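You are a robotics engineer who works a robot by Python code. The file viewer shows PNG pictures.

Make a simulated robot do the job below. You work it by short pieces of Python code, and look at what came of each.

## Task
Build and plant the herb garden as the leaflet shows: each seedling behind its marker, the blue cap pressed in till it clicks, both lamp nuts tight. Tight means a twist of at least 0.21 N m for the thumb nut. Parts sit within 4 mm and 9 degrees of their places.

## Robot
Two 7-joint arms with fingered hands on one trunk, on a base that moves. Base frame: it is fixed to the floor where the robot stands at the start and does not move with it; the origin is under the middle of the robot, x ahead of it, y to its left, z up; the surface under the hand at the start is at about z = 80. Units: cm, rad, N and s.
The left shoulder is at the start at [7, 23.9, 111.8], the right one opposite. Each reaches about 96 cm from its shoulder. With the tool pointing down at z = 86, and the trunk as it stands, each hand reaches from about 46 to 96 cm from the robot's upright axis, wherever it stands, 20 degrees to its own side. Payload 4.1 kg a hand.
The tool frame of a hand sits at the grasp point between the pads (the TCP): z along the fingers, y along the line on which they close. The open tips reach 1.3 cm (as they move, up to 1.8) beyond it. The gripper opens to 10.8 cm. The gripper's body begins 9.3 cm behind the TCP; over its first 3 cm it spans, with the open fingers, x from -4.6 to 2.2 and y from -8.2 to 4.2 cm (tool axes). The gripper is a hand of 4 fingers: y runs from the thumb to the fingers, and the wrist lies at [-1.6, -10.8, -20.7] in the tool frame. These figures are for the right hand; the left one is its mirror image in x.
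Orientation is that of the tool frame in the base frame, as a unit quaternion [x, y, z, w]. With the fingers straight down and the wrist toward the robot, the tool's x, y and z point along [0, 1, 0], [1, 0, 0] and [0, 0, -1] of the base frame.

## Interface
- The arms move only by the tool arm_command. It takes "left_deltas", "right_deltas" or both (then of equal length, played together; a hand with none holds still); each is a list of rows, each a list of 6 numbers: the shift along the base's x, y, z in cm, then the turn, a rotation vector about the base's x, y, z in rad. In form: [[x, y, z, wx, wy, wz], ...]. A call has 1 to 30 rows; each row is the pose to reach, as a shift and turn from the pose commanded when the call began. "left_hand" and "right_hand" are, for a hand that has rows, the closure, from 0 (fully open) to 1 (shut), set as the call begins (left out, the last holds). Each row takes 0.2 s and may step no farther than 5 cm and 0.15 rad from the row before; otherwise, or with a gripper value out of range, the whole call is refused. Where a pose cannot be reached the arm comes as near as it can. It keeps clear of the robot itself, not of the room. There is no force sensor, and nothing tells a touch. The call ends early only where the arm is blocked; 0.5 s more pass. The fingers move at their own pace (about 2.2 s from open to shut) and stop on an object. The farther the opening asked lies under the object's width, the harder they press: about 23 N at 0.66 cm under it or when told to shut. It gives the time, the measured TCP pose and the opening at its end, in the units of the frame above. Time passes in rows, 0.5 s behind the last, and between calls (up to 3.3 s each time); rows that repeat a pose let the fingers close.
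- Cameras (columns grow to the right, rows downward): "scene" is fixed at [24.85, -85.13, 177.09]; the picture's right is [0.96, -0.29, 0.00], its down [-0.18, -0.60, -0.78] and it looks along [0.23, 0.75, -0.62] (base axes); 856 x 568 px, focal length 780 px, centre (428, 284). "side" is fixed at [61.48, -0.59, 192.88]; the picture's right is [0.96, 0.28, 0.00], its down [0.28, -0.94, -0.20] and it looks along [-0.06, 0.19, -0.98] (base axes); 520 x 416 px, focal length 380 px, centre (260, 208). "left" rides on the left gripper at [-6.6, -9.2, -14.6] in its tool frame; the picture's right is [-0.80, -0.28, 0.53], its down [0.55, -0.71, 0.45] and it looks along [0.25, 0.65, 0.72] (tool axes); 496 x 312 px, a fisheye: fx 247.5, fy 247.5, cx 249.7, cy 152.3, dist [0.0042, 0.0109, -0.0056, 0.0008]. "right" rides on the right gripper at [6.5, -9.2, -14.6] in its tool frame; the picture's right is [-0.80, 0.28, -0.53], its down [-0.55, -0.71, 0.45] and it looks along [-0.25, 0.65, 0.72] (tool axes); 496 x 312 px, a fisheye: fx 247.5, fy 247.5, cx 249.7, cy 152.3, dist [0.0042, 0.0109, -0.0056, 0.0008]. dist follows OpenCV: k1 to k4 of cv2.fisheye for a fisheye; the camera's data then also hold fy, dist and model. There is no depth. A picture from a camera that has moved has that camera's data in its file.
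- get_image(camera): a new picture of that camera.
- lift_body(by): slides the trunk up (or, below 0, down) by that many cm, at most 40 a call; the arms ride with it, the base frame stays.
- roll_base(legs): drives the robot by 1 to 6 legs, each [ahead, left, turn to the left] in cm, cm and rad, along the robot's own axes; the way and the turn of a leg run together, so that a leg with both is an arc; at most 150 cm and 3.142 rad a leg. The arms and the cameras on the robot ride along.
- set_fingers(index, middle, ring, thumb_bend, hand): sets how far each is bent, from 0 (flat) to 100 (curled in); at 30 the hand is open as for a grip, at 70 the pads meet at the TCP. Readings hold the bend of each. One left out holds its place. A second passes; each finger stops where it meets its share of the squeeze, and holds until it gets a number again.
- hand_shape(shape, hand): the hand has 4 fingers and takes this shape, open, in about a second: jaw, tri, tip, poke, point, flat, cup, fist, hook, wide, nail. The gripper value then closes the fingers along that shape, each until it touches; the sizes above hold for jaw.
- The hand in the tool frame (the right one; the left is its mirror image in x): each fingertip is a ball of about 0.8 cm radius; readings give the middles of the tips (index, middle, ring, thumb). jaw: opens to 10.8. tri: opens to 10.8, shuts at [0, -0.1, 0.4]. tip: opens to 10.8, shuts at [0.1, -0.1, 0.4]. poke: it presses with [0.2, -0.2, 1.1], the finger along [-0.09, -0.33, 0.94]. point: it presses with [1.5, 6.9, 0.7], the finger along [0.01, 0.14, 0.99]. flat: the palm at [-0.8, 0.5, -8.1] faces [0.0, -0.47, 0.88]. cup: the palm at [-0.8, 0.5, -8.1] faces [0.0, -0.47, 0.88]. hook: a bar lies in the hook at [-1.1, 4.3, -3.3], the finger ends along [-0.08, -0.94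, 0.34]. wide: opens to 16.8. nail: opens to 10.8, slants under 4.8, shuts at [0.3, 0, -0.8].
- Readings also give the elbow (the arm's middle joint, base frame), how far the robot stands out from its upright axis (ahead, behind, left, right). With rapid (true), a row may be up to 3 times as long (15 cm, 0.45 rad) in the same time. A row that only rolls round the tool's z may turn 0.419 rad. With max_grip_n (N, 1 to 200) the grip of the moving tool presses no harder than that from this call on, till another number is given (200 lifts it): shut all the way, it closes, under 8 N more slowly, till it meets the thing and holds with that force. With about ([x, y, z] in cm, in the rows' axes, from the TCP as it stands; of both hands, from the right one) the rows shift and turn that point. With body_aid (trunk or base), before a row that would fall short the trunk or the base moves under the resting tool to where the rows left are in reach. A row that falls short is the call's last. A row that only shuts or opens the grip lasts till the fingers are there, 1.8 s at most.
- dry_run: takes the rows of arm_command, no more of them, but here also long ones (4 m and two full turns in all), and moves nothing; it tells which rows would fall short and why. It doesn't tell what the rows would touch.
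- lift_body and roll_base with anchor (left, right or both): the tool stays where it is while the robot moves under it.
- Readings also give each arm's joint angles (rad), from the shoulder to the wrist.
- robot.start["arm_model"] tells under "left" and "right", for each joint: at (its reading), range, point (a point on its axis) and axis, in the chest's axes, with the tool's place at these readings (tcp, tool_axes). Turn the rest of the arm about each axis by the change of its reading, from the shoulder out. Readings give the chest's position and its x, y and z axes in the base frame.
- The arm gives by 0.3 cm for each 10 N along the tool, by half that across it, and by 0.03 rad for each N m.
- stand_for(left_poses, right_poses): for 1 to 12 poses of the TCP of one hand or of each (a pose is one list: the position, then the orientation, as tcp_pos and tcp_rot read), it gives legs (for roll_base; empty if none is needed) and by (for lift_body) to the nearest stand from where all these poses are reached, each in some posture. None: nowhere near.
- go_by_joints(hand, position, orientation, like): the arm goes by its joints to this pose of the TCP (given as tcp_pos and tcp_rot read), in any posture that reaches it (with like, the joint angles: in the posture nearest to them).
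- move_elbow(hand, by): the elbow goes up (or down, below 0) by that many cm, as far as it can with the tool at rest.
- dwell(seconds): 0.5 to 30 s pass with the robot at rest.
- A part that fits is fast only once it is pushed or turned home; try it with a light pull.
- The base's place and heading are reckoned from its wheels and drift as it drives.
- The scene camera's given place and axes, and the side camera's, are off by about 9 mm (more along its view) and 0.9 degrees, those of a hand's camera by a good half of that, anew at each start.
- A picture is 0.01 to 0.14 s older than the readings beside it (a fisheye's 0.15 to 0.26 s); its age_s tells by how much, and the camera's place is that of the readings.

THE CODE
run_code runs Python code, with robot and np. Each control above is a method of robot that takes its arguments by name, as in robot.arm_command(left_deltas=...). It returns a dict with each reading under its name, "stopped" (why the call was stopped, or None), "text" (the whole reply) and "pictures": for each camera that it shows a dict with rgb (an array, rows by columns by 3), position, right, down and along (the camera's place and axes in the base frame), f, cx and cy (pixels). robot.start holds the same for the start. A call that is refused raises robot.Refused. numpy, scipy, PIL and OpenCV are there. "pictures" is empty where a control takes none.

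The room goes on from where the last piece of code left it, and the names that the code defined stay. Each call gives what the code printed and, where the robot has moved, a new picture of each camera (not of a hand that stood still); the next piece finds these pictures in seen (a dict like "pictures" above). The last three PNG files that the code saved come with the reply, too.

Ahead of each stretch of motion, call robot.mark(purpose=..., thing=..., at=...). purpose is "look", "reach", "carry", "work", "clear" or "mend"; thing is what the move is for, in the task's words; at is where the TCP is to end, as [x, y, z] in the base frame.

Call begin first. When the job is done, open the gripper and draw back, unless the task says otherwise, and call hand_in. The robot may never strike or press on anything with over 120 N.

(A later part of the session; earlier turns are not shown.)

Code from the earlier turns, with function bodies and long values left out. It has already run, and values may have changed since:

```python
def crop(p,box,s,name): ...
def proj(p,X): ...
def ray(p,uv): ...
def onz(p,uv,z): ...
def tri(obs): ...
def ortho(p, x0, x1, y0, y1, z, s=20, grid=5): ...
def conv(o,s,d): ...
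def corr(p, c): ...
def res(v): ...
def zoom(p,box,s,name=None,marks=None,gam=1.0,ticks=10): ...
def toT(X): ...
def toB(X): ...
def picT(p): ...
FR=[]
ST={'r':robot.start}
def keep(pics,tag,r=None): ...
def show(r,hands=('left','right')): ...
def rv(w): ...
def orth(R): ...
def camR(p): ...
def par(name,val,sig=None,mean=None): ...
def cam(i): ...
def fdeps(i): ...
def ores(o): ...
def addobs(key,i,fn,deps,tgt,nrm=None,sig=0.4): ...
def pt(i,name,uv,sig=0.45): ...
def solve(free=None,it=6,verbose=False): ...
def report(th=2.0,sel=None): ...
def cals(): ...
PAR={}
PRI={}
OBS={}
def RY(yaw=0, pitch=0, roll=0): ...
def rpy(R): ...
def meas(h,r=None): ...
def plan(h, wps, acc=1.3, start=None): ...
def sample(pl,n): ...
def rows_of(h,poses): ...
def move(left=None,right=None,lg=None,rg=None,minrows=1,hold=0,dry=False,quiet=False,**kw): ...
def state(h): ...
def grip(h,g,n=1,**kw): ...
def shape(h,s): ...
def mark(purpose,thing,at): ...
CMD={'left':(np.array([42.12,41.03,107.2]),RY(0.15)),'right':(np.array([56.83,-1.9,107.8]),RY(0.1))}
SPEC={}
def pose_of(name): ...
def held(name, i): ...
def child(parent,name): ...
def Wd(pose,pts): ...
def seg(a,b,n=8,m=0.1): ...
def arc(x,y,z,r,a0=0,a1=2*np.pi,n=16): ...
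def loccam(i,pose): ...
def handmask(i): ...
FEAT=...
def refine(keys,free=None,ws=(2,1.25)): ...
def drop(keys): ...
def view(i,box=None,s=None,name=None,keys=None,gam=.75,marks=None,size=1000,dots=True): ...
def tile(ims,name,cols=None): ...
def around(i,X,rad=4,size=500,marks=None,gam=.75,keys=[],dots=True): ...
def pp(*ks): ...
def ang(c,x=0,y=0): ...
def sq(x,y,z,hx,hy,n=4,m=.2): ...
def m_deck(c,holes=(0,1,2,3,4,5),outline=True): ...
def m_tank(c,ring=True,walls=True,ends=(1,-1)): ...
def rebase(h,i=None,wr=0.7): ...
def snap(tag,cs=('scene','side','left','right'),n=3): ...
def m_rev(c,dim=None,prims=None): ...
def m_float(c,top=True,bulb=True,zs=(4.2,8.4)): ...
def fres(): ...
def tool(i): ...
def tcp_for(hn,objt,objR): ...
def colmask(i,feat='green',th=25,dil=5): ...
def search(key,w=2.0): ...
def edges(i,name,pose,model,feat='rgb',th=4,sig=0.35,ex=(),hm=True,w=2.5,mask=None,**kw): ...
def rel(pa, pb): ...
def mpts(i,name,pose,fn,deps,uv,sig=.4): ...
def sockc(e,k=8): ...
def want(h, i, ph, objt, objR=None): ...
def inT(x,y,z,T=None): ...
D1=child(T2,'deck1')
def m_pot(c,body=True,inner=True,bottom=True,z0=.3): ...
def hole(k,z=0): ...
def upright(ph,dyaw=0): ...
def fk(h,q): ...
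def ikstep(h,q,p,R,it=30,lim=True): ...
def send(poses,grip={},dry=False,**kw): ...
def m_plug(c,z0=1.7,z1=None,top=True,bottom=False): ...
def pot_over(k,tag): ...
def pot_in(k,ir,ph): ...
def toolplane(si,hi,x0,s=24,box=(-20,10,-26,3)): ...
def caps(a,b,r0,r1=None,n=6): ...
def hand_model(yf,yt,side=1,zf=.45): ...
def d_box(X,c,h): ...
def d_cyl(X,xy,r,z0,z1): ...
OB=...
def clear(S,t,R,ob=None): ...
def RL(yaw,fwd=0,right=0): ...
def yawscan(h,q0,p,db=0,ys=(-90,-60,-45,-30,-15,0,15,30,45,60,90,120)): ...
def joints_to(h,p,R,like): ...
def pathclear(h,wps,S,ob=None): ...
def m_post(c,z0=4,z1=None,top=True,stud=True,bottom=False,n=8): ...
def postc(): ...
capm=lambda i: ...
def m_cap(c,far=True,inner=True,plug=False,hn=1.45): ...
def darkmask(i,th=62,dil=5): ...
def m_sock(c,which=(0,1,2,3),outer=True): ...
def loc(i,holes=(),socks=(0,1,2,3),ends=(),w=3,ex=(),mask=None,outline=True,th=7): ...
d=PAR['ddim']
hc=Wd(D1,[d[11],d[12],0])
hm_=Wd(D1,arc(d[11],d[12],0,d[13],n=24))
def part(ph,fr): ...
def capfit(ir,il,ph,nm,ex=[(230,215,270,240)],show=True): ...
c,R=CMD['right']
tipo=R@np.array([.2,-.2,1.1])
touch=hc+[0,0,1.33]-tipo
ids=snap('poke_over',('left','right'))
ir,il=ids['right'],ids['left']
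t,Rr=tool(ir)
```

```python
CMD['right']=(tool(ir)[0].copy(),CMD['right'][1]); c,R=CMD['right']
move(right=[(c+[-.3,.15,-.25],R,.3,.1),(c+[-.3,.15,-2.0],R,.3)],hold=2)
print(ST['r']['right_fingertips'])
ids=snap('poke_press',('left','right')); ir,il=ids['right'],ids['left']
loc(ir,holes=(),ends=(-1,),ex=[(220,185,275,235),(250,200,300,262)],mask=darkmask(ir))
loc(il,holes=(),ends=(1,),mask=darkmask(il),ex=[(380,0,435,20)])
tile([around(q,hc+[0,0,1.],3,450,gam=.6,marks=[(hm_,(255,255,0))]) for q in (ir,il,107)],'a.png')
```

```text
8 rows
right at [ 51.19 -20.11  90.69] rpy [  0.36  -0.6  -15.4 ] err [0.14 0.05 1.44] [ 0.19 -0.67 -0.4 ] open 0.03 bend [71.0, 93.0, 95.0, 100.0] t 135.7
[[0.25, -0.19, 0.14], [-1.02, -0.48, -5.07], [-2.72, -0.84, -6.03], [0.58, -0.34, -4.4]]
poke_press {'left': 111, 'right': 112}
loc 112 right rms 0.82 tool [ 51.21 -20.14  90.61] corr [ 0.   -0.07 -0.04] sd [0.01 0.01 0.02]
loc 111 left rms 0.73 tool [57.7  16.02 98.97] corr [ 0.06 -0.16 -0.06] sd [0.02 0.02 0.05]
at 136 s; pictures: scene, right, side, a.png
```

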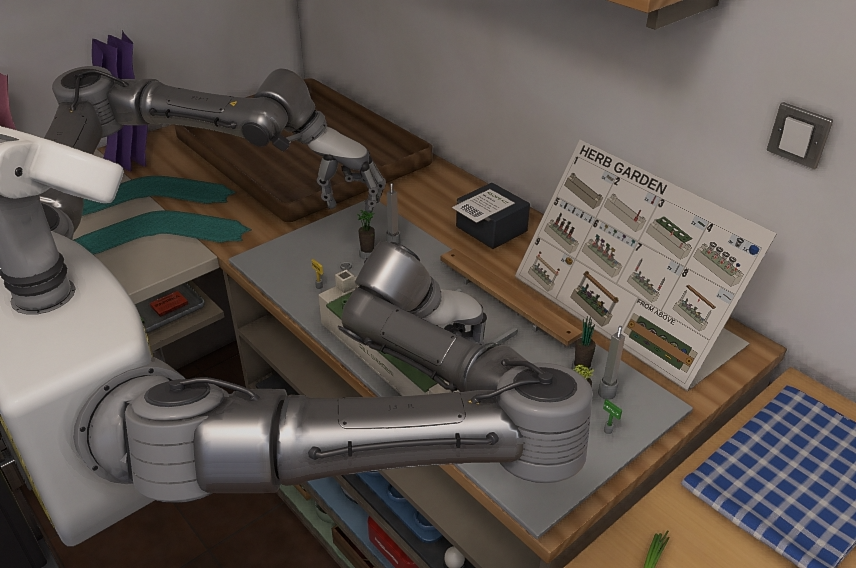

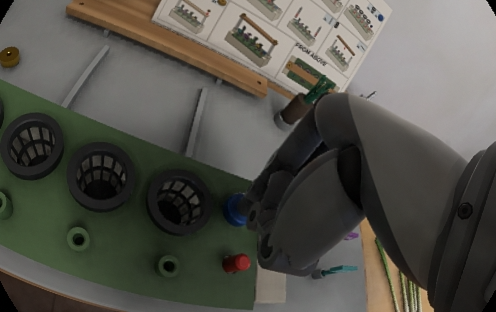

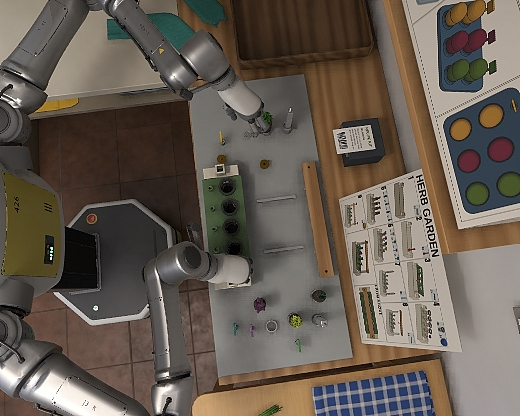

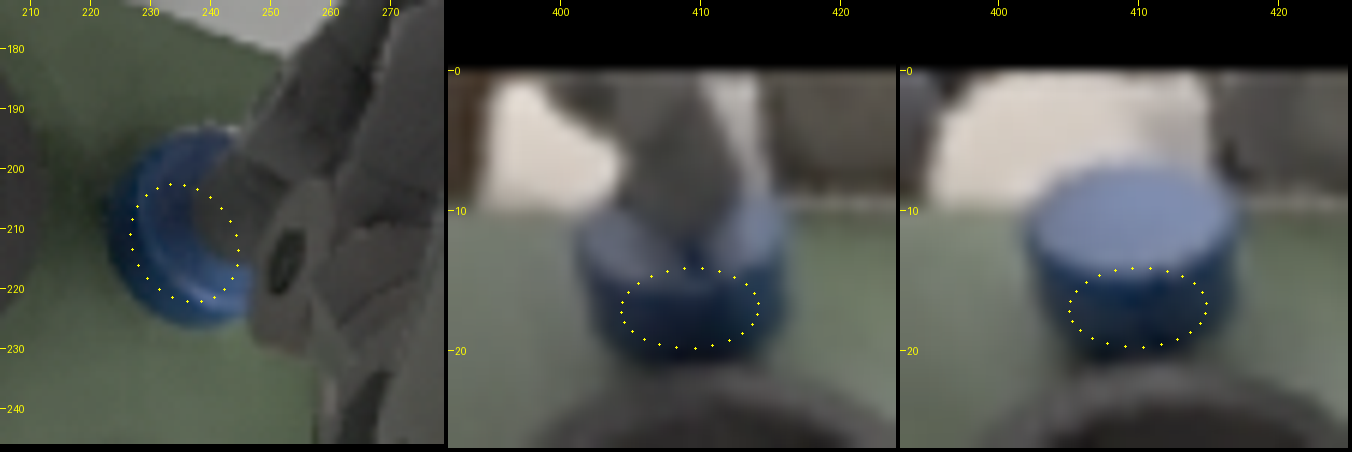

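```python
c,R=CMD['right']
mark('work','blue cap',c+[0,0,4])
move(right=[(c+[0,0,4.0],R,1.5)],quiet=True)
shape('right','tri')
ids=snap('cap_after2',('left','right'),n=5); ir,il=ids['right'],ids['left']
loc(ir,holes=(),ends=(-1,),ex=[(220,185,275,235),(250,200,300,262)],mask=darkmask(ir)); loc(il,holes=(),ends=(1,),mask=darkmask(il),ex=[(380,0,435,20)])
par('cap4',[d[11],d[12],-.5,0,0,0],[.3,.3,.5,.02,.02,.001]); ks=capfit(ir,il,child(D1,'cap4'),'cap4',ex=[]); pp('cap4','cdim')
```

```text
right tri 10.67 [31.0, 33.0, 95.0, 19.0] [[0.87, 5.88, 0.45], [-0.94, 5.65, 0.54], [-2.72, -0.84, -6.03], [-0.7, -5.86, 0.25]]
cap_after2 {'left': 113, 'right': 114}
loc 114 right rms 0.96 tool [ 50.97 -20.    93.37] corr [ 0.01 -0.04  0.01] sd [0.01 0.01 0.02]
loc 113 left rms 0.74 tool [57.82 16.06 98.96] corr [ 0.09 -0.12  0.04] sd [0.02 0.02 0.05]
1.3812818157712874
cap: off [ 0.01 -0.01] top over deck 1.18 tilt [-1.22 -2.23]
cap4 [  2.2  -11.6   -0.41  -1.22  -2.23  -0.  ] sd [0.02 0.03 0.03 0.73 0.73 0.06]
cdim [1.59 1.21 1.05 0.8 ] sd [0.02 0.01 0.03 0.08]
at 138 s; pictures: scene, right, side, a.png
```

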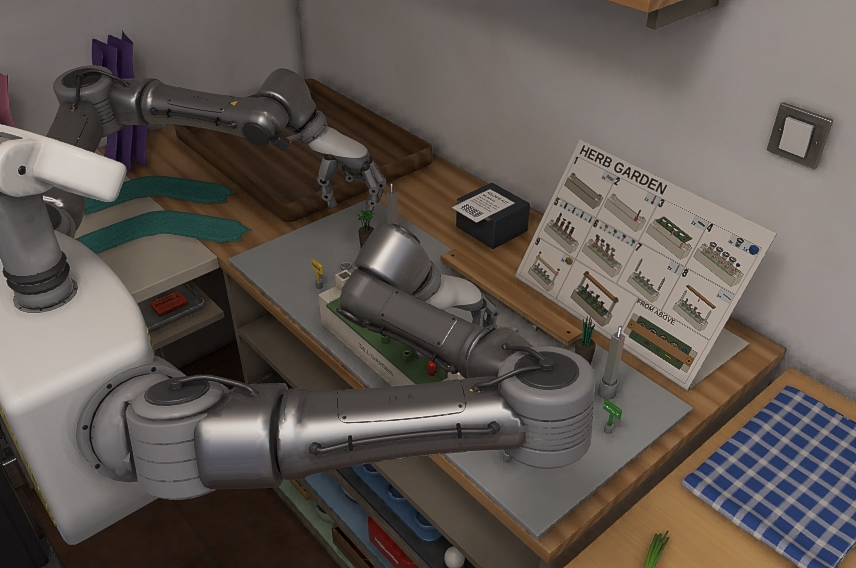

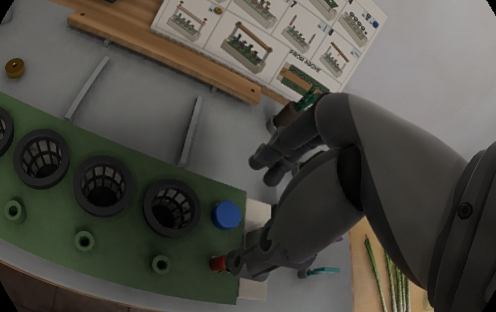

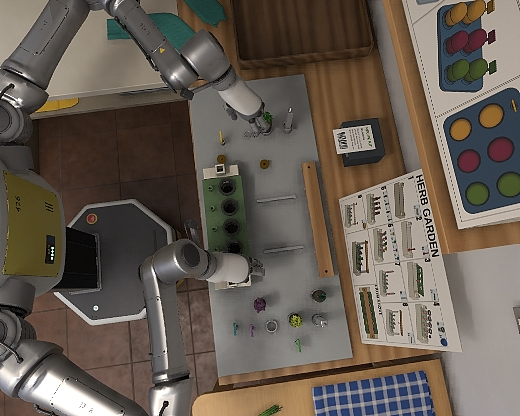

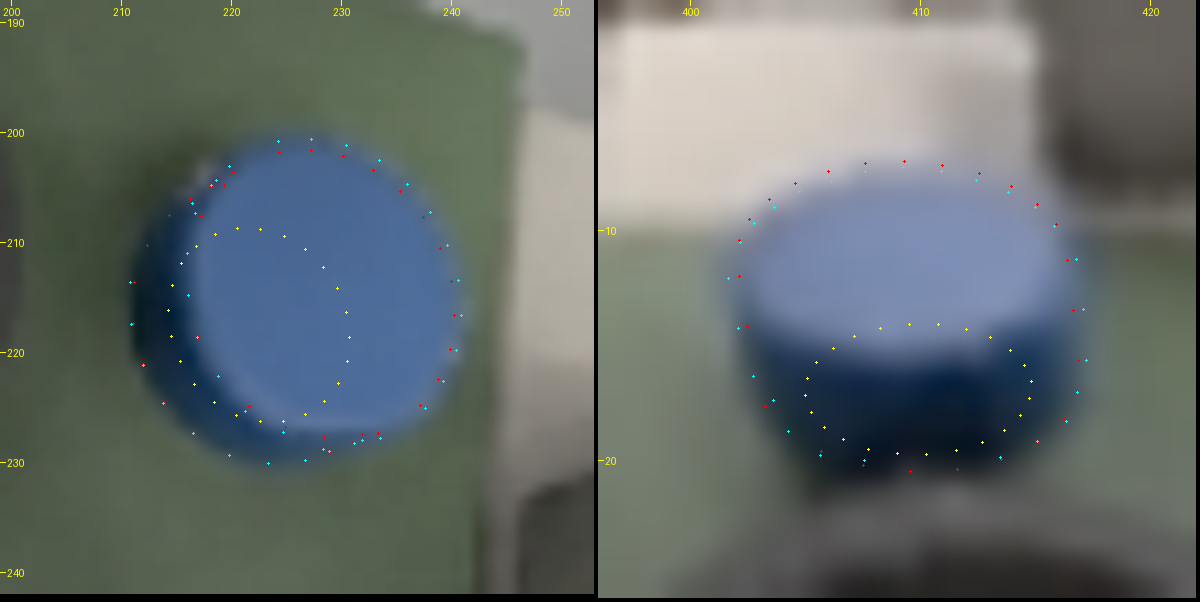

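```python
drop([k for k in list(SPEC) if k[1]=='hc' and k[0] not in (107,108,113,114)])
kk=[k for k in SPEC if k[1] in('hc','cap')]
for n in('cap3','cap4'): PRI[n][1][3:5]=.003; PAR[n][3:5]=0
print(refine(kk,['cap3','cap4','cap0','cdim'],ws=(1.5,1.25))); pp('cap3','cap4','cap0','cdim')
for n in('cap3','cap4'): print(n,'top',PAR[n][2]+PAR['cdim'][0],'gap',PAR[n][2]+PAR['cdim'][0]-PAR['cdim'][2])
ring=lambda z:Wd(D1,arc(d[11],d[12],z,PAR['cdim'][1],n=40))
tile([around(q,hc+[0,0,.6],2,550,gam=.55,marks=[(ring(0),(255,255,0))]) for q in (108,114,107,113)],'a.png',2)
```

```text
1.0417016293321082
cap3 [  2.15 -11.61  -0.28  -0.01  -0.     0.  ] sd [0.01 0.02 0.04 0.17 0.17 0.06]
cap4 [  2.18 -11.6   -0.42  -0.02  -0.08   0.  ] sd [0.01 0.02 0.04 0.17 0.17 0.06]
cap0 [ 77.79 -35.31  81.15   0.25  -0.1    0.  ] sd [0.02 0.01 0.03 0.52 0.51 0.06]
cdim [1.54 1.25 0.96 0.8 ] sd [0.04 0.01 0.02 0.2 ]
cap3 top 1.266771716362366 gap 0.30663297214489726
cap4 top 1.1280647475367123 gap 0.16792600331924357
at 138 s; pictures: a.png
```

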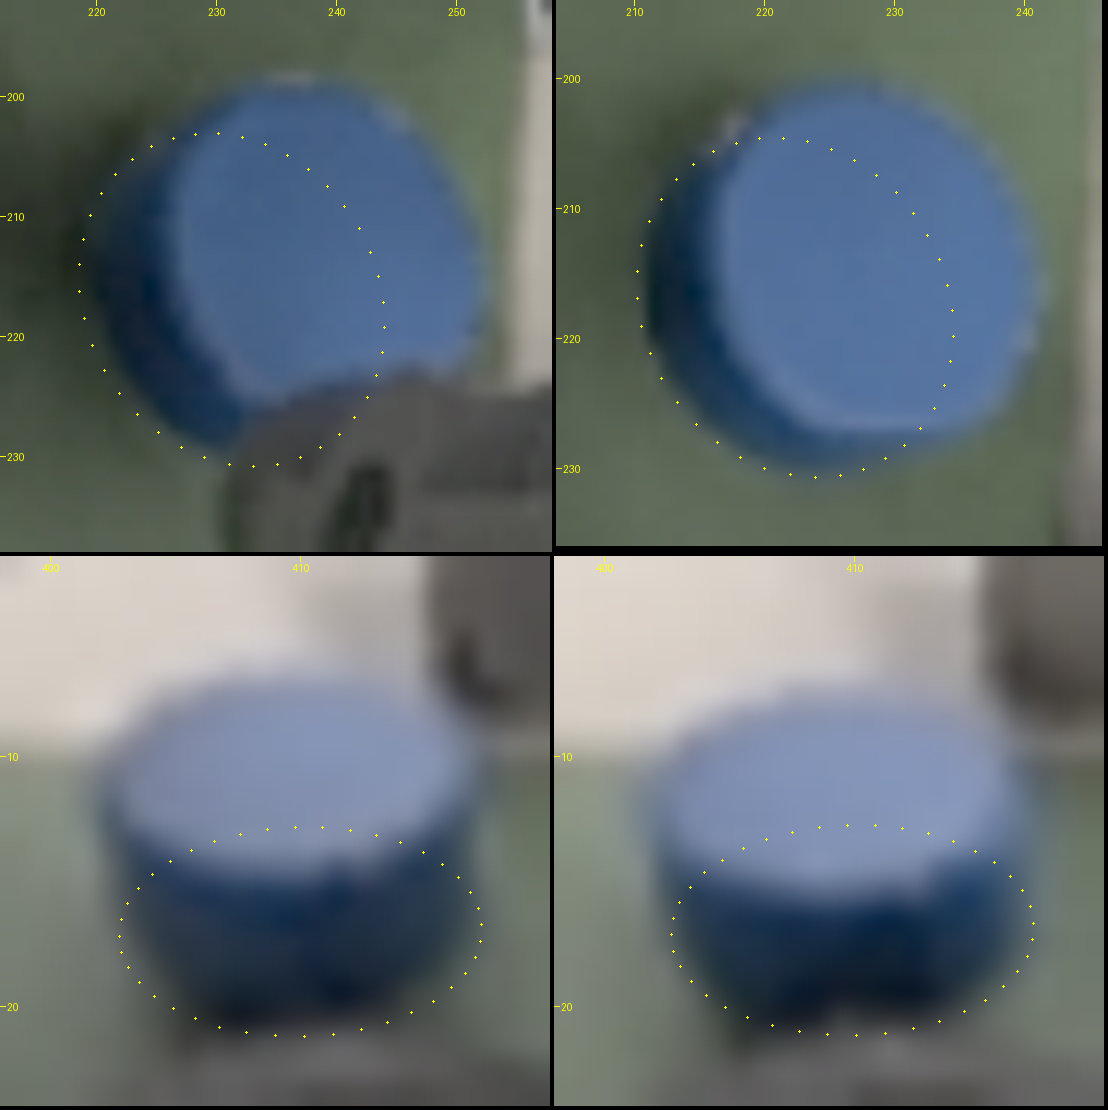

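```python
CMD['right']=(tool(ir)[0].copy(),CMD['right'][1]); R=RY(-15)
tg=hc+[.1,0,1.55]
mark('work','blue cap',tg)
c=CMD['right'][0]
send({'right':[(c+(tg-c)*s,R) for s in (0,.02,.05,.1,.18,.3,.45,.62,.78,.9,.97,1)]},{'right':.71}); state('right')
grip('right',1,max_grip_n=2)
ids0=snap('cap_hold',('right',))
move(right=[(tg+[0,0,.6],R,.2)])
ids=snap('cap_pull',('left','right')); ir,il=ids['right'],ids['left']
loc(ir,holes=(),ends=(-1,),ex=[(220,185,275,235),(250,200,300,262)],mask=darkmask(ir)); loc(il,holes=(),ends=(1,),mask=darkmask(il),ex=[(380,0,435,20)])
tile([around(q,hc+[0,0,.6],2.5,500,gam=.55,marks=[(ring(0),(255,255,0))]) for q in (ir,il,113)],'a.png')
```

```text
right at [ 51.23 -20.08  89.85] rpy [ -0.15   0.17 -15.24] err [-0.03 -0.17 -0.04] [-0.1   0.21 -0.24] open 3.14 bend [58.0, 59.0, 95.0, 58.0] t 141.9
right at [ 51.24 -20.1   89.89] rpy [ -0.15   0.17 -15.24] err [-0.02 -0.18  0.  ] [-0.1   0.21 -0.24] open 1.84 bend [64.0, 64.0, 95.0, 62.0] t 143.0
  tips [[0.98, 1.56, 0.45], [-0.95, 1.61, 0.35], [-2.72, -0.84, -6.03], [-0.13, -2.11, 0.23]]
cap_hold {'right': 115}
4 rows
right at [ 51.38 -19.99  90.35] rpy [  0.01   0.16 -15.24] err [ 0.12 -0.07 -0.14] [ 0.05  0.15 -0.24] open 1.95 bend [63.0, 64.0, 97.0, 61.0] t 144.2
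cap_pull {'left': 116, 'right': 117}
loc 117 right rms 0.69 tool [ 51.28 -20.04  89.91] corr [-0.07 -0.04 -0.46] sd [0.01 0.01 0.02]
loc 116 left rms 1.00 tool [57.84 16.02 98.87] corr [ 0.11 -0.17 -0.03] sd [0.02 0.02 0.04]
at 144 s; pictures: scene, right, side, a.png
```

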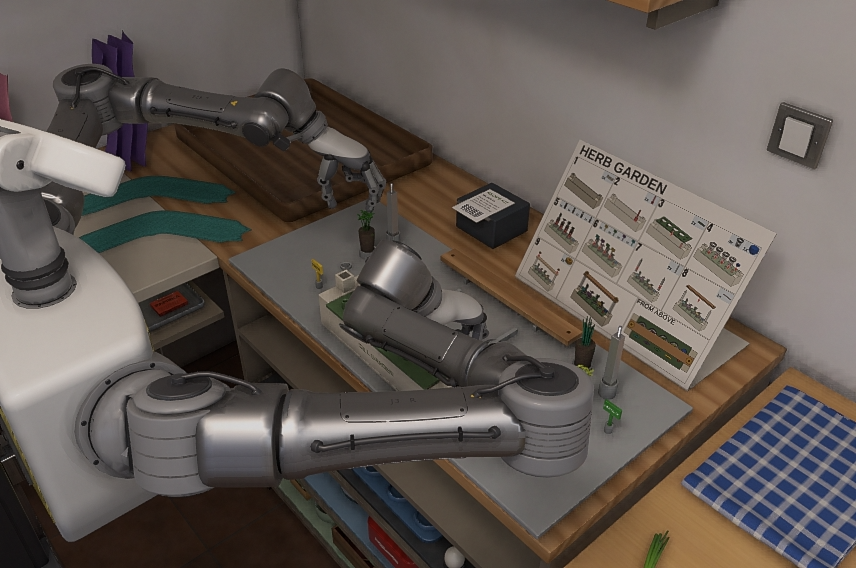

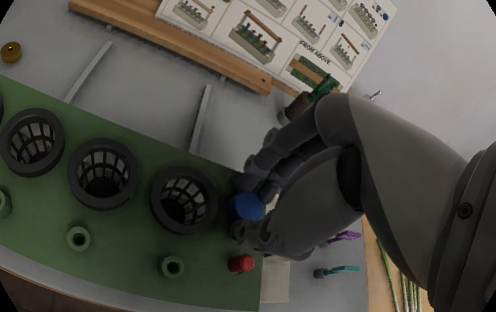

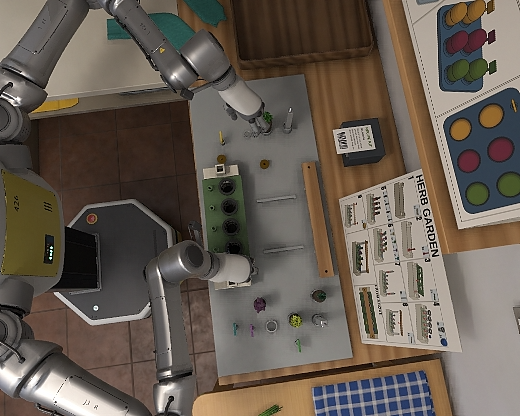

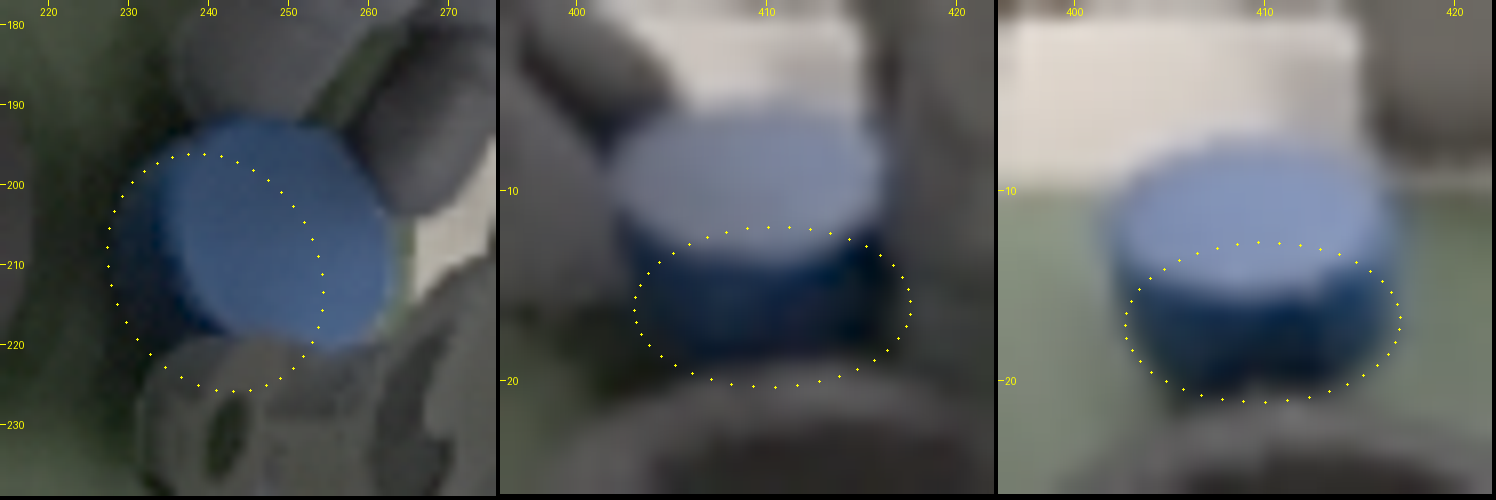

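```python
drop([k for k in list(OBS) if k[0] in (116,117)])
move(right=[(tg+[0,0,-.05],R,.25)],quiet=True)
mark('clear','blue cap',tg+[0,0,5]); grip('right',.70)
ids=snap('cap_done',('left','right')); ir,il=ids['right'],ids['left']
loc(ir,holes=(),ends=(-1,),ex=[(220,185,275,235),(250,200,300,262)],mask=darkmask(ir)); loc(il,holes=(),ends=(1,),mask=darkmask(il),ex=[(380,0,435,20)])
tile([around(q,hc+[0,0,.6],2.5,400,gam=.55,marks=[(ring(0),(255,255,0))]) for q in (ir,il,113)],'a.png')
OB['postR']=lambda X:np.minimum(d_box(X,[71.05,-37.35,87.5],[.8,.8,6.6]),d_cyl(X,[71.1,-37.35],.3,90,96.1))
OB['basil']=lambda X:np.minimum(d_cyl(X,PAR['basil'][:2],1.7,81,87.3),d_cyl(X,PAR['basil'][:2],2.6,89,91.3))
OB['postL']=lambda X:np.minimum(d_box(X,[71,20.6,87.5],[.8,.8,6.6]),d_cyl(X,[71,20.6],.3,90,96.1))
OB['tank']=lambda X:np.minimum(d_box(X,[49.16,-8.28,84.7],[5.6,17.2,3.6]),np.minimum(d_box(X,[49,-23.9,88],[1.3,1.3,3.1]),d_box(X,[49.3,7.3,88],[1.3,1.3,3.1])))
OB['markers']=lambda X:np.minimum(np.minimum(d_box(X,[48.3,-36.6,84],[.3,1.9,2.8]),d_box(X,[53,-37.8,84],[.3,1.9,2.8])),d_box(X,[65,-42.8,84],[.3,1.9,2.8]))
for n,h,ys in (('chives','right',range(-45,61,15)),('thyme','right',range(-60,76,15)),('basil','right',range(-30,61,15)),('parsley','left',range(-75,31,15))):
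    S=hand_model(3.1,-3.15,1 if h=='right' else -1); ob={k:v for k,v in OB.items() if k!=n and not(n=='thyme' and k in('chives','basil'))}
    print(n,[(y,min(clear(S,np.r_[PAR[n][:2],87.4],RY(y),ob).items(),key=lambda a:a[1])) for y in ys])
```

```text
right at [ 51.41 -20.04  89.73] rpy [ -0.15   0.17 -15.24] err [ 0.15 -0.13 -0.11] [-0.1   0.21 -0.24] open 3.14 bend [57.0, 58.0, 95.0, 58.0] t 146.3
  tips [[0.96, 2.47, 0.47], [-1.01, 2.4, 0.39], [-2.69, -0.73, -5.91], [-0.18, -2.43, 0.27]]
cap_done {'left': 118, 'right': 119}
loc 119 right rms 0.91 tool [ 51.33 -20.05  89.7 ] corr [-0.05  0.03 -0.01] sd [0.01 0.01 0.02]
loc 118 left rms 1.03 tool [57.82 16.08 98.93] corr [ 0.1  -0.1   0.02] sd [0.02 0.02 0.05]
chives [(-45, ('postR', 0.4)), (-30, ('postR', 0.8)), (-15, ('postR', 1.4)), (0, ('postR', 1.6)), (15, ('postR', 1.4)), (30, ('postR', 1.0)), (45, ('postR', 0.8)), (60, ('postR', 0.1))]
thyme [(-60, ('markers', 0.3)), (-45, ('postR', 0.9)), (-30, ('postR', 0.6)), (-15, ('postR', 0.5)), (0, ('postR', 0.6)), (15, ('postR', 0.5)), (30, ('postR', 0.6)), (45, ('postR', 0.4)), (60, ('postR', 0.8)), (75, ('markers', 0.6))]
basil [(-30, ('tank', 2.5)), (-15, ('thyme', 3.4)), (0, ('thyme', 3.7)), (15, ('markers', 3.1)), (30, ('markers', 2.2)), (45, ('markers', 1.5)), (60, ('markers', 1.0))]
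parsley [(-75, ('postL', 0.8)), (-60, ('postL', 0.4)), (-45, ('postL', 0.4)), (-30, ('postL', 0.6)), (-15, ('postL', 0.4)), (0, ('postL', 0.5)), (15, ('postL', 0.4)), (30, ('postL', 0.6))]
at 146 s; pictures: scene, right, side, a.png
```

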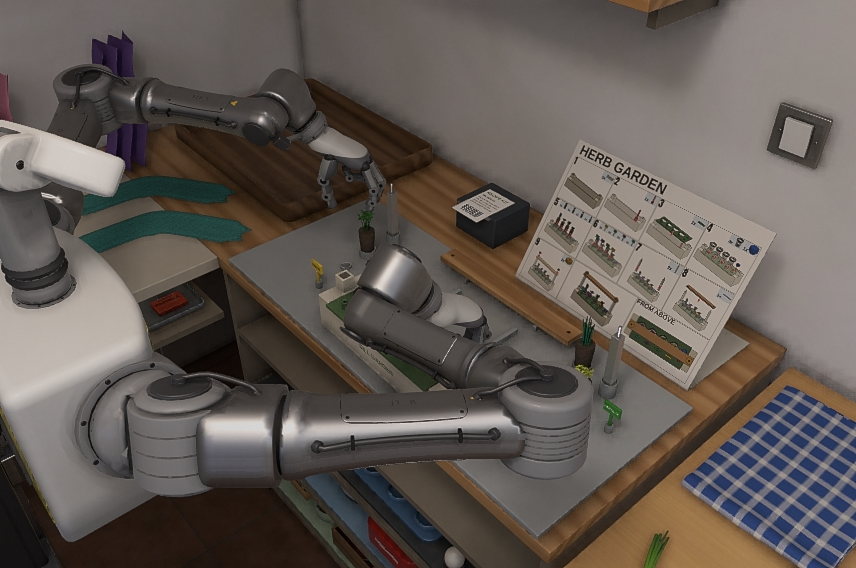

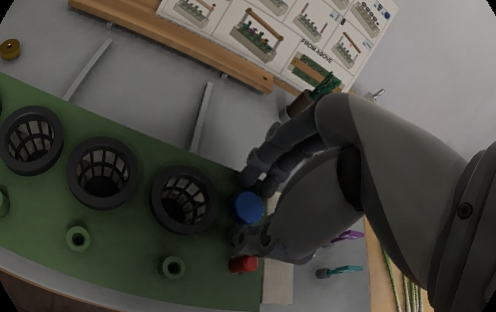

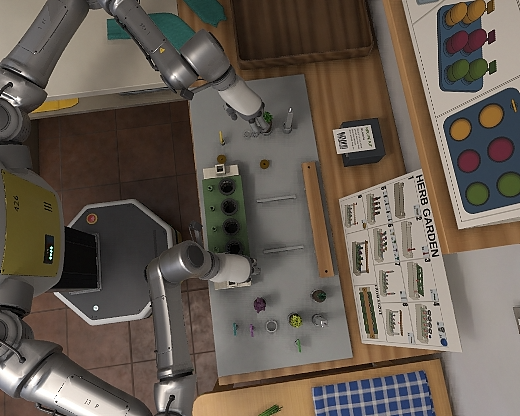

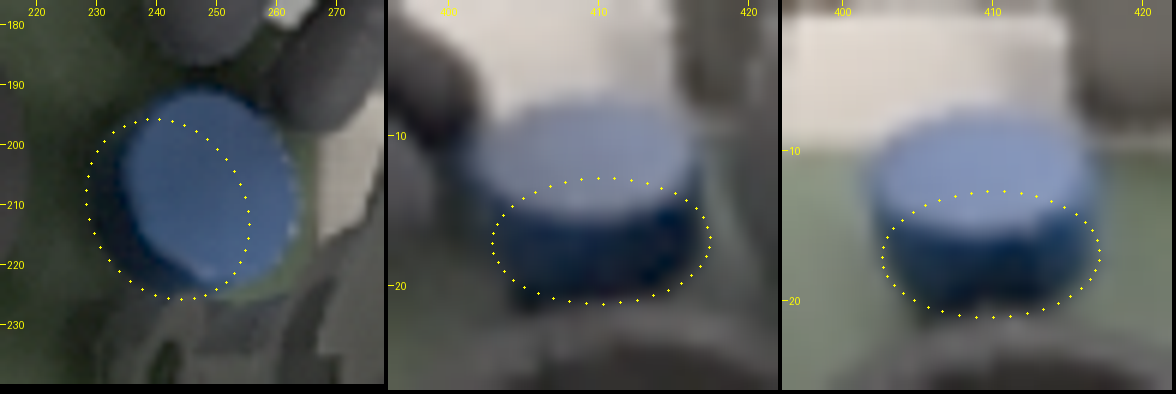

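```python
FEAT['chroma']=lambda a:np.concatenate([a[...,0:1]-a[...,1:2],a[...,1:2]-a[...,2:3],a[...,0:1]-a[...,2:3]],-1)*1.5
def box_sil(c,lo,hi):
    out=[]
    for ax in range(3):
        a,b=[k for k in range(3) if k!=ax]
        for sa in (0,1):
            for sb in (0,1):
                fa=c[a]>hi[a] if sa else c[a]<lo[a]; fb=c[b]>hi[b] if sb else c[b]<lo[b]
                if fa!=fb: out.append((ax,a,sa,b,sb))
    return out
def box_seg(e,lo,hi,n,m=.12):
    ax,a,sa,b,sb=e; p=np.zeros(3); q=np.zeros(3); p[a]=q[a]=(lo,hi)[sa][a]; p[b]=q[b]=(lo,hi)[sb][b]; p[ax]=lo[ax]; q[ax]=hi[ax]; return seg(p,q,n,m)
def m_mark(c,z0=1.9,z1=None,sign=True,tip=False,stake=True):
    def lh(): H,h,w,t,r=PAR['mdim']; return (-t,-w,H-h),(t,w,H)
    E=[e for e in box_sil(c,*lh()) if e[0]!=0]
    fs,_=m_rev(c,'mdim',lambda d:[('side',z0,d[4],z1 or d[0]-d[1]-.7,d[4],5)]+([('near',0,d[4],3,1.0)] if tip else []))
    def f():
        o=[]
        if sign:
            for e in E:
                s=box_seg(e,*lh(),8 if e[0]==1 else 4)
                o+=[s[:3],s[5:]] if (e[0]==1 and (e[2] if e[1]==2 else e[4])==0) else [s]
        return o+(fs() if stake else [])
    return f,['mdim']
par('mdim',[5.6,1.9,1.85,.22,.28],[.5,.3,.3,.1,.05])
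MK={'teal':[(62,(201.5,137)),(4,(509.3,438)),(60,(135.5,255))],'purple':[(62,(236,118)),(4,(534.3,426.5)),(47,(473,45))],'green':[(4,(612.5,409.5)),(25,(249,213)),(60,(256.5,208))],'yellow':[(4,(317,266)),(6,(415,120.5)),(14,(285,54))]}
VM=dict(teal=(62,60,4,31,33,7),purple=(62,60,47,4,26,31),green=(4,25,75,60,7),yellow=(4,6,14,61,74,5,77))
km=[]
for n,o in MK.items():
    X,e=tri([(cam(i),np.array(uv)) for i,uv in o]); print(n,X,e); par(n,[X[0],X[1],81.25,0,0,0],[1,1,.03,.02,.02,.1])
    km+=[edges(i,n,pose_of(n),m_mark,feat='chroma',w=3,th=6,stake=i not in(7,60,5,74)) for i in VM[n]]
print(refine(km,list(MK)+['mdim'],ws=(2.5,2,1.25))); pp(*MK,'mdim')
tile([around(i,PAR[n][:3]+[0,0,3.5],3.5,300,keys=[(i,n)]) for n in MK for i in VM[n][:4]],'a.png',4)
```

```text
teal [ 48.08 -36.38  86.08] [array([-0.4,  0.3]), array([ 0.1, -0.2]), array([0. , 0.1])]
purple [ 52.46 -37.36  86.17] [array([ 0.6, -0.6]), array([-0.2,  0.4]), array([-0. ,  0.2])]
green [ 64.59 -42.82  86.07] [array([-0.1, -0.1]), array([-0.6,  0. ]), array([0.7, 0.2])]
yellow [50.53 18.78 86.04] [array([-0. ,  0.2]), array([-0.2,  0.4]), array([-0.7, -0.4])]
0.9161335352858837
teal [ 47.92 -36.41  81.29   0.09   0.58   0.2 ] sd [0.02 0.02 0.02 0.25 0.25 0.31]
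purple [ 52.39 -37.42  81.28  -0.17   1.01   0.32] sd [0.02 0.02 0.02 0.25 0.24 0.3 ]
green [ 64.48 -42.89  81.28   0.41   0.39   1.02] sd [0.02 0.03 0.02 0.37 0.33 0.4 ]
yellow [50.44 18.68 81.14 -0.07  0.44  0.74] sd [0.02 0.03 0.02 0.35 0.22 0.28]
mdim [5.83 1.92 1.55 0.21 0.26] sd [0.02 0.02 0.01 0.   0.  ]
at 146 s; pictures: a.png
```

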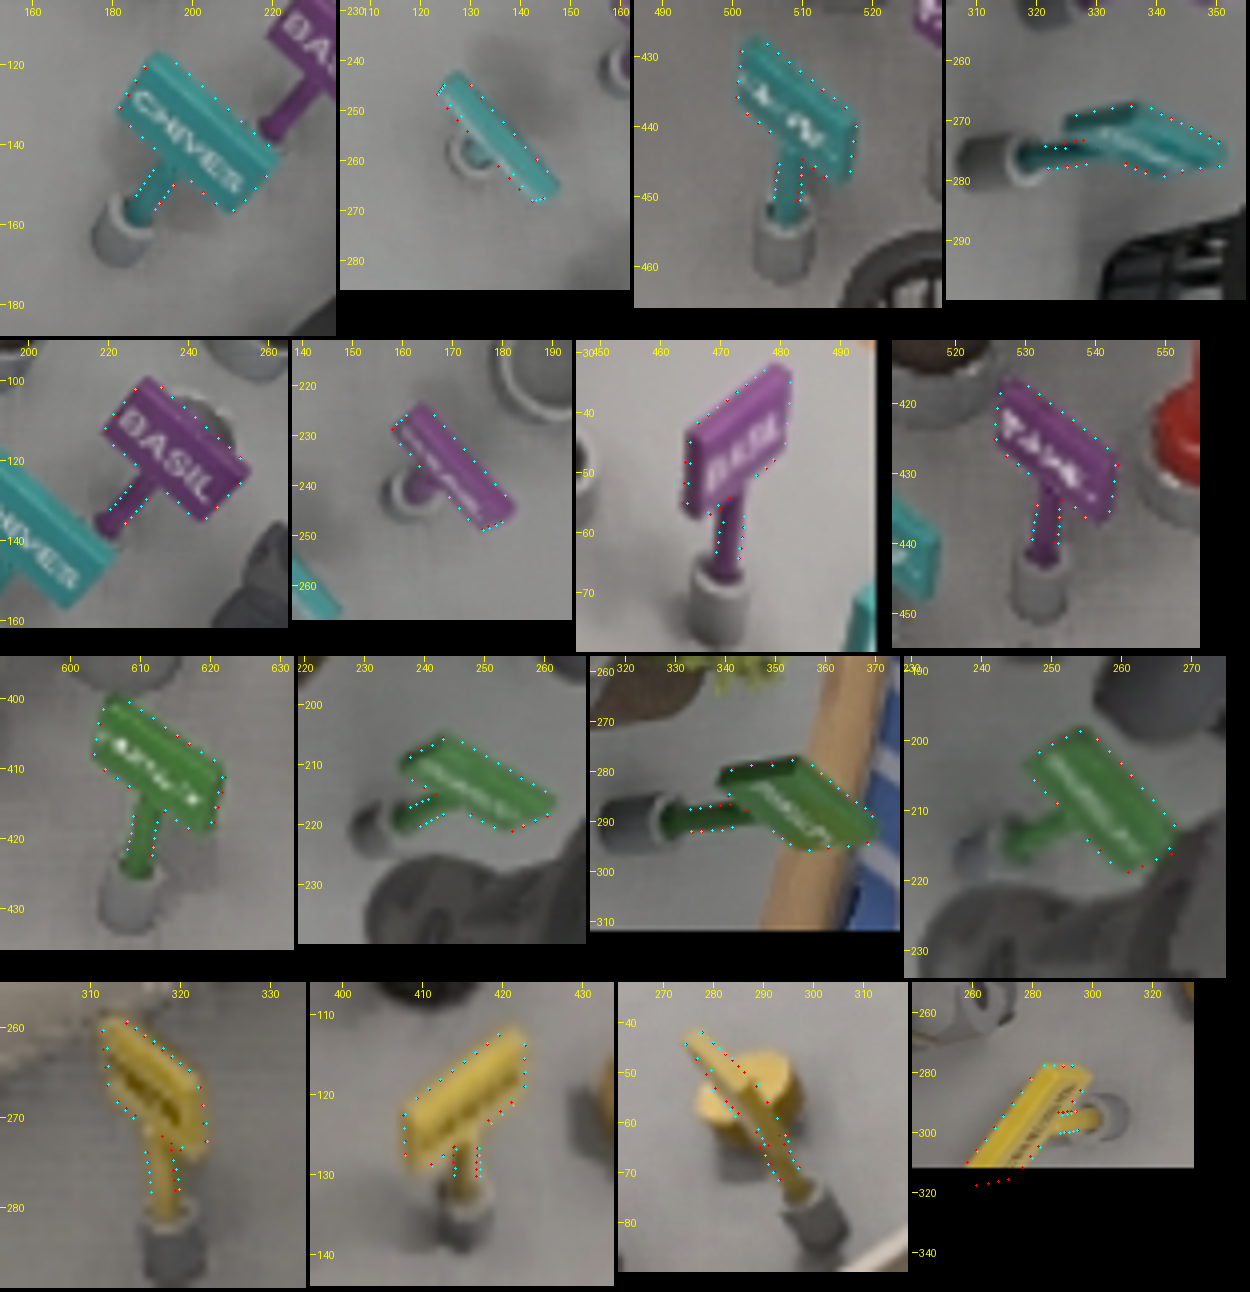

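```python
import inspect
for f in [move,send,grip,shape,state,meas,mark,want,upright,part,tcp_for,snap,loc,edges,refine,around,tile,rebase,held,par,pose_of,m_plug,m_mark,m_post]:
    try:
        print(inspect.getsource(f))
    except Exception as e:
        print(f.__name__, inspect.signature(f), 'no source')
ids=snap('s5',['scene','side','left','right'])
print(ids)
```

```text
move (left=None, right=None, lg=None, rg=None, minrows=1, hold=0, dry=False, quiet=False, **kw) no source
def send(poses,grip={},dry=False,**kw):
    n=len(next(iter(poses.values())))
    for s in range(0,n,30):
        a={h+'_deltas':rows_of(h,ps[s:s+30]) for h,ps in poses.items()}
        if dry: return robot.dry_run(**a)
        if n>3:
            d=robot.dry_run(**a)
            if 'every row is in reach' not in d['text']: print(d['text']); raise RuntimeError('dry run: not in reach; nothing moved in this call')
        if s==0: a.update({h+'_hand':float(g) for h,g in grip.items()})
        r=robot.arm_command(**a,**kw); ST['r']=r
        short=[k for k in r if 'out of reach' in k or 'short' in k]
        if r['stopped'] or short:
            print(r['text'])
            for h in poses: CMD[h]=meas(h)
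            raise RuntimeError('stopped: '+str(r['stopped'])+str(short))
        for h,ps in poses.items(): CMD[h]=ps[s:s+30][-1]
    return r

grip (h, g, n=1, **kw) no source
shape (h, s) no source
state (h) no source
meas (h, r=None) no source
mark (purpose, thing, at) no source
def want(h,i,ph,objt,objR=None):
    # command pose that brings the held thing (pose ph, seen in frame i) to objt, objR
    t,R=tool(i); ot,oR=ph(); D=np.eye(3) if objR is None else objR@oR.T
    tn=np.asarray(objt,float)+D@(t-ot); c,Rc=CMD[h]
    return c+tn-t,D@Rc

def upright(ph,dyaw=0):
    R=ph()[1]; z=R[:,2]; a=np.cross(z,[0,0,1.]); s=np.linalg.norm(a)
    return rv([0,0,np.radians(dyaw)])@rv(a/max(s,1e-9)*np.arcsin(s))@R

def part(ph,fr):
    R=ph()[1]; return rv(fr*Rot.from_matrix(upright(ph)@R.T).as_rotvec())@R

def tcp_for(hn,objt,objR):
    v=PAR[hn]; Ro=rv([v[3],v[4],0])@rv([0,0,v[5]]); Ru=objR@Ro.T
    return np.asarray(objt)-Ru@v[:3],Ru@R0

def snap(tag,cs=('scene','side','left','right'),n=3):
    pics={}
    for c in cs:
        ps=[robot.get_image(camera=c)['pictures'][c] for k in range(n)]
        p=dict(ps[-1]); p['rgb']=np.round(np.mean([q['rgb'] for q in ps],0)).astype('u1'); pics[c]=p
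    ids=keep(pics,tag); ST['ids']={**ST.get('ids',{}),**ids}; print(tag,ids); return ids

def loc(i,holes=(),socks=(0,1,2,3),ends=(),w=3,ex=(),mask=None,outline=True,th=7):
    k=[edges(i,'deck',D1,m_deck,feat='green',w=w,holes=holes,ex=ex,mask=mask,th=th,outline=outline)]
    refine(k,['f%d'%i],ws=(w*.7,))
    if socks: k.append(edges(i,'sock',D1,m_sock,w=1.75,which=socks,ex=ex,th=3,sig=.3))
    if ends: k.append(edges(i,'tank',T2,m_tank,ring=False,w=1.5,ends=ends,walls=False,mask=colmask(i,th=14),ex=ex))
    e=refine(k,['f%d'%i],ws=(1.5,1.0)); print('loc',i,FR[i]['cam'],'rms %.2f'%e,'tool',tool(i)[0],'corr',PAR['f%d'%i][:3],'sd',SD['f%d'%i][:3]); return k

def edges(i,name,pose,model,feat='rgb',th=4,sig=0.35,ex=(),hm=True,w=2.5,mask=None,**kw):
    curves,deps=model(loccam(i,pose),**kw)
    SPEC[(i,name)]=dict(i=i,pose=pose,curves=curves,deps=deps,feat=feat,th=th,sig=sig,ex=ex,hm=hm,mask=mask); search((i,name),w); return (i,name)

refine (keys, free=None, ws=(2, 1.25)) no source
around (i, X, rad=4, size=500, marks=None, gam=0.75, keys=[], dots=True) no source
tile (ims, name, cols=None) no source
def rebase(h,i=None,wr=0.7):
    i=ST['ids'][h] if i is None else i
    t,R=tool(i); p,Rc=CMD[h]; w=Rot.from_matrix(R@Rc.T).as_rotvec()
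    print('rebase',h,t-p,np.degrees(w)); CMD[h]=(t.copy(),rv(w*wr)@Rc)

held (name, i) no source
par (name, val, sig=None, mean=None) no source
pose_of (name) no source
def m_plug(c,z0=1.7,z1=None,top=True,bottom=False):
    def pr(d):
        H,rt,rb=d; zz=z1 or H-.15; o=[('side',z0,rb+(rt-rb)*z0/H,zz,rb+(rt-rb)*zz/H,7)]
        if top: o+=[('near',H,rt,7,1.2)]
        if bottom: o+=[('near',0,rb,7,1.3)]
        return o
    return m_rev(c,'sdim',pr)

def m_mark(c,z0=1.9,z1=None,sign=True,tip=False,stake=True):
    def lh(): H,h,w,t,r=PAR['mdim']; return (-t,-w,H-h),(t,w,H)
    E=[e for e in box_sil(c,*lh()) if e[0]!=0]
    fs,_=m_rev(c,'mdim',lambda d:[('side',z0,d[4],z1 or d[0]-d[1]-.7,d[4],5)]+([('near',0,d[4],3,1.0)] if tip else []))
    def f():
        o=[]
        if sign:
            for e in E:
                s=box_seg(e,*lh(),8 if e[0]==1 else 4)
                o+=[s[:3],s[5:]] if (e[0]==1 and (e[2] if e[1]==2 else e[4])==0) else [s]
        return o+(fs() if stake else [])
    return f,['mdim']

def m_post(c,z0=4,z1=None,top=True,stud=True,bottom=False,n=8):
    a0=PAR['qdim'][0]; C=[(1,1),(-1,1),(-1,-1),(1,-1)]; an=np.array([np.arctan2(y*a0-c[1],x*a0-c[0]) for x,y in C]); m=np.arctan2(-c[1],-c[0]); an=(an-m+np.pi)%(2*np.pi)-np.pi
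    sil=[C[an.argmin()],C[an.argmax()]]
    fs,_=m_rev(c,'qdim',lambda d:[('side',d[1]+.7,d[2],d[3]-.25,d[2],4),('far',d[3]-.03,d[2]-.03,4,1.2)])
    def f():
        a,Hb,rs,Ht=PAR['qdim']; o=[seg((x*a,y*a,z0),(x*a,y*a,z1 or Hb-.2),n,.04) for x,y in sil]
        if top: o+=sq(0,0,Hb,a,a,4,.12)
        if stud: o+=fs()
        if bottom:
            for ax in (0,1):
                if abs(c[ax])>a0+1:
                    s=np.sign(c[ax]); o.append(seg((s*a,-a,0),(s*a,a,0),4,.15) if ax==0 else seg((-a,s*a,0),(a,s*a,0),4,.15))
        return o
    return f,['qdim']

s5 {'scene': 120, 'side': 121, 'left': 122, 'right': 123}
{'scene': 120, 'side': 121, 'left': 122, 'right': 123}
at 146 s; pictures: none, as the robot has not moved
```

```python
from PIL import Image
for k,i in ids.items():
    im=Image.fromarray(FR[i]['rgb']); 
    if k in('scene','side'): im.resize((im.width*2 if k=='scene' else im.width*3,im.height*2 if k=='scene' else im.height*3),Image.LANCZOS).save(k+'.png')
a=np.hstack([FR[122]['rgb'],FR[123]['rgb']]); Image.fromarray(a).resize((a.shape[1]*2,a.shape[0]*2),Image.LANCZOS).save('hands.png')
print(OB)
print(list(PAR.keys()))
print(CMD)
```

```text
{'postR': <function <lambda> at 0x7f36e80f87c0>, 'chives': <function <lambda> at 0x7f36e814cb80>, 'thyme': <function <lambda> at 0x7f36e814fc40>, 'leaflet': <function <lambda> at 0x7f36e814d120>, 'basil': <function <lambda> at 0x7f36e80f8ae0>, 'postL': <function <lambda> at 0x7f36e80f8720>, 'tank': <function <lambda> at 0x7f36e80f8d60>, 'markers': <function <lambda> at 0x7f36e80fbf60>}
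['cal_scene', 'cal_side', 'cal_left', 'cal_right', 'odo', 'cap', 'dBL', 'dBR', 'dFL', 'dFR', 'flo', 'h1', 'h2', 'h3', 'h4', 'hc', 'hf', 'lampL', 'lampR', 'lfBL', 'matBR', 'matFR', 'nut1', 'nut2', 'postL', 'postR', 'potA', 'potB', 'potC', 'potD', 'ring', 's1', 's2', 's3', 's4', 'tF', 'tN', 'f1', 'f2', 'f6', 'tNL', 'tNR', 'tFL', 'tFR', 'lab1', 'lab2', 'lab3', 'matFL', 'f5', 'lab0', 'tNRb', 'f10', 'f11', 'tdim', 'tank0', 'ddim', 'deck0', 'f14', 'tank1', 'tankH', 'f17', 'f21', 'f20', 'tank2', 'f24', 'f25', 'fdim', 'float0', 'f26', 'f27', 'floatH', 'f28', 'f31', 'f33', 'f37', 'f38', 'float1', 'f39', 'f41', 'deckH', 'f42', 'f44', 'f47', 'f48', 'deckH2', 'deckH3', 'f51', 'f52', 'deckH4', 'f55', 'f56', 'deck1', 'f60', 'f59', 'pdim', 'pA', 'pB', 'pC', 'pD', 'f61', 'f62', 'f66', 'f67', 'hL', 'hR', 'f68', 'f69', 'f70', 'f71', 'f73', 'f72', 'sdim', 'basil', 'chives', 'thyme', 'parsley', 'cdim', 'cap0', 'f75', 'f77', 'h77', 'f76', 'f80', 'f82', 'h82', 'f81', 'f87', 'f86', 'f88', 'qdim', 'qR', 'lfBR', 'f91', 'f93', 'f98', 'f97', 'hc1', 'f100', 'f99', 'hc2', 'f102', 'f101', 'cap1', 'f104', 'f103', 'cap2', 'f106', 'f105', 'f108', 'f107', 'cap3', 'f110', 'f109', 'f112', 'f111', 'f114', 'f113', 'cap4', 'f117', 'f116', 'f119', 'f118', 'mdim', 'teal', 'purple', 'green', 'yellow', 'f74']
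{'left': (array([58., 16., 99.]), array([[ 0.64,  0.77, -0.  ],
       [ 0.77, -0.64,  0.  ],
       [-0.  ,  0.  , -1.  ]])), 'right': (array([ 51.26, -19.92,  89.84]), array([[ 0.26,  0.97,  0.  ],
       [ 0.97, -0.26,  0.  ],
       [ 0.  ,  0.  , -1.  ]]))}
at 146 s; pictures: scene.png, side.png, hands.png
```

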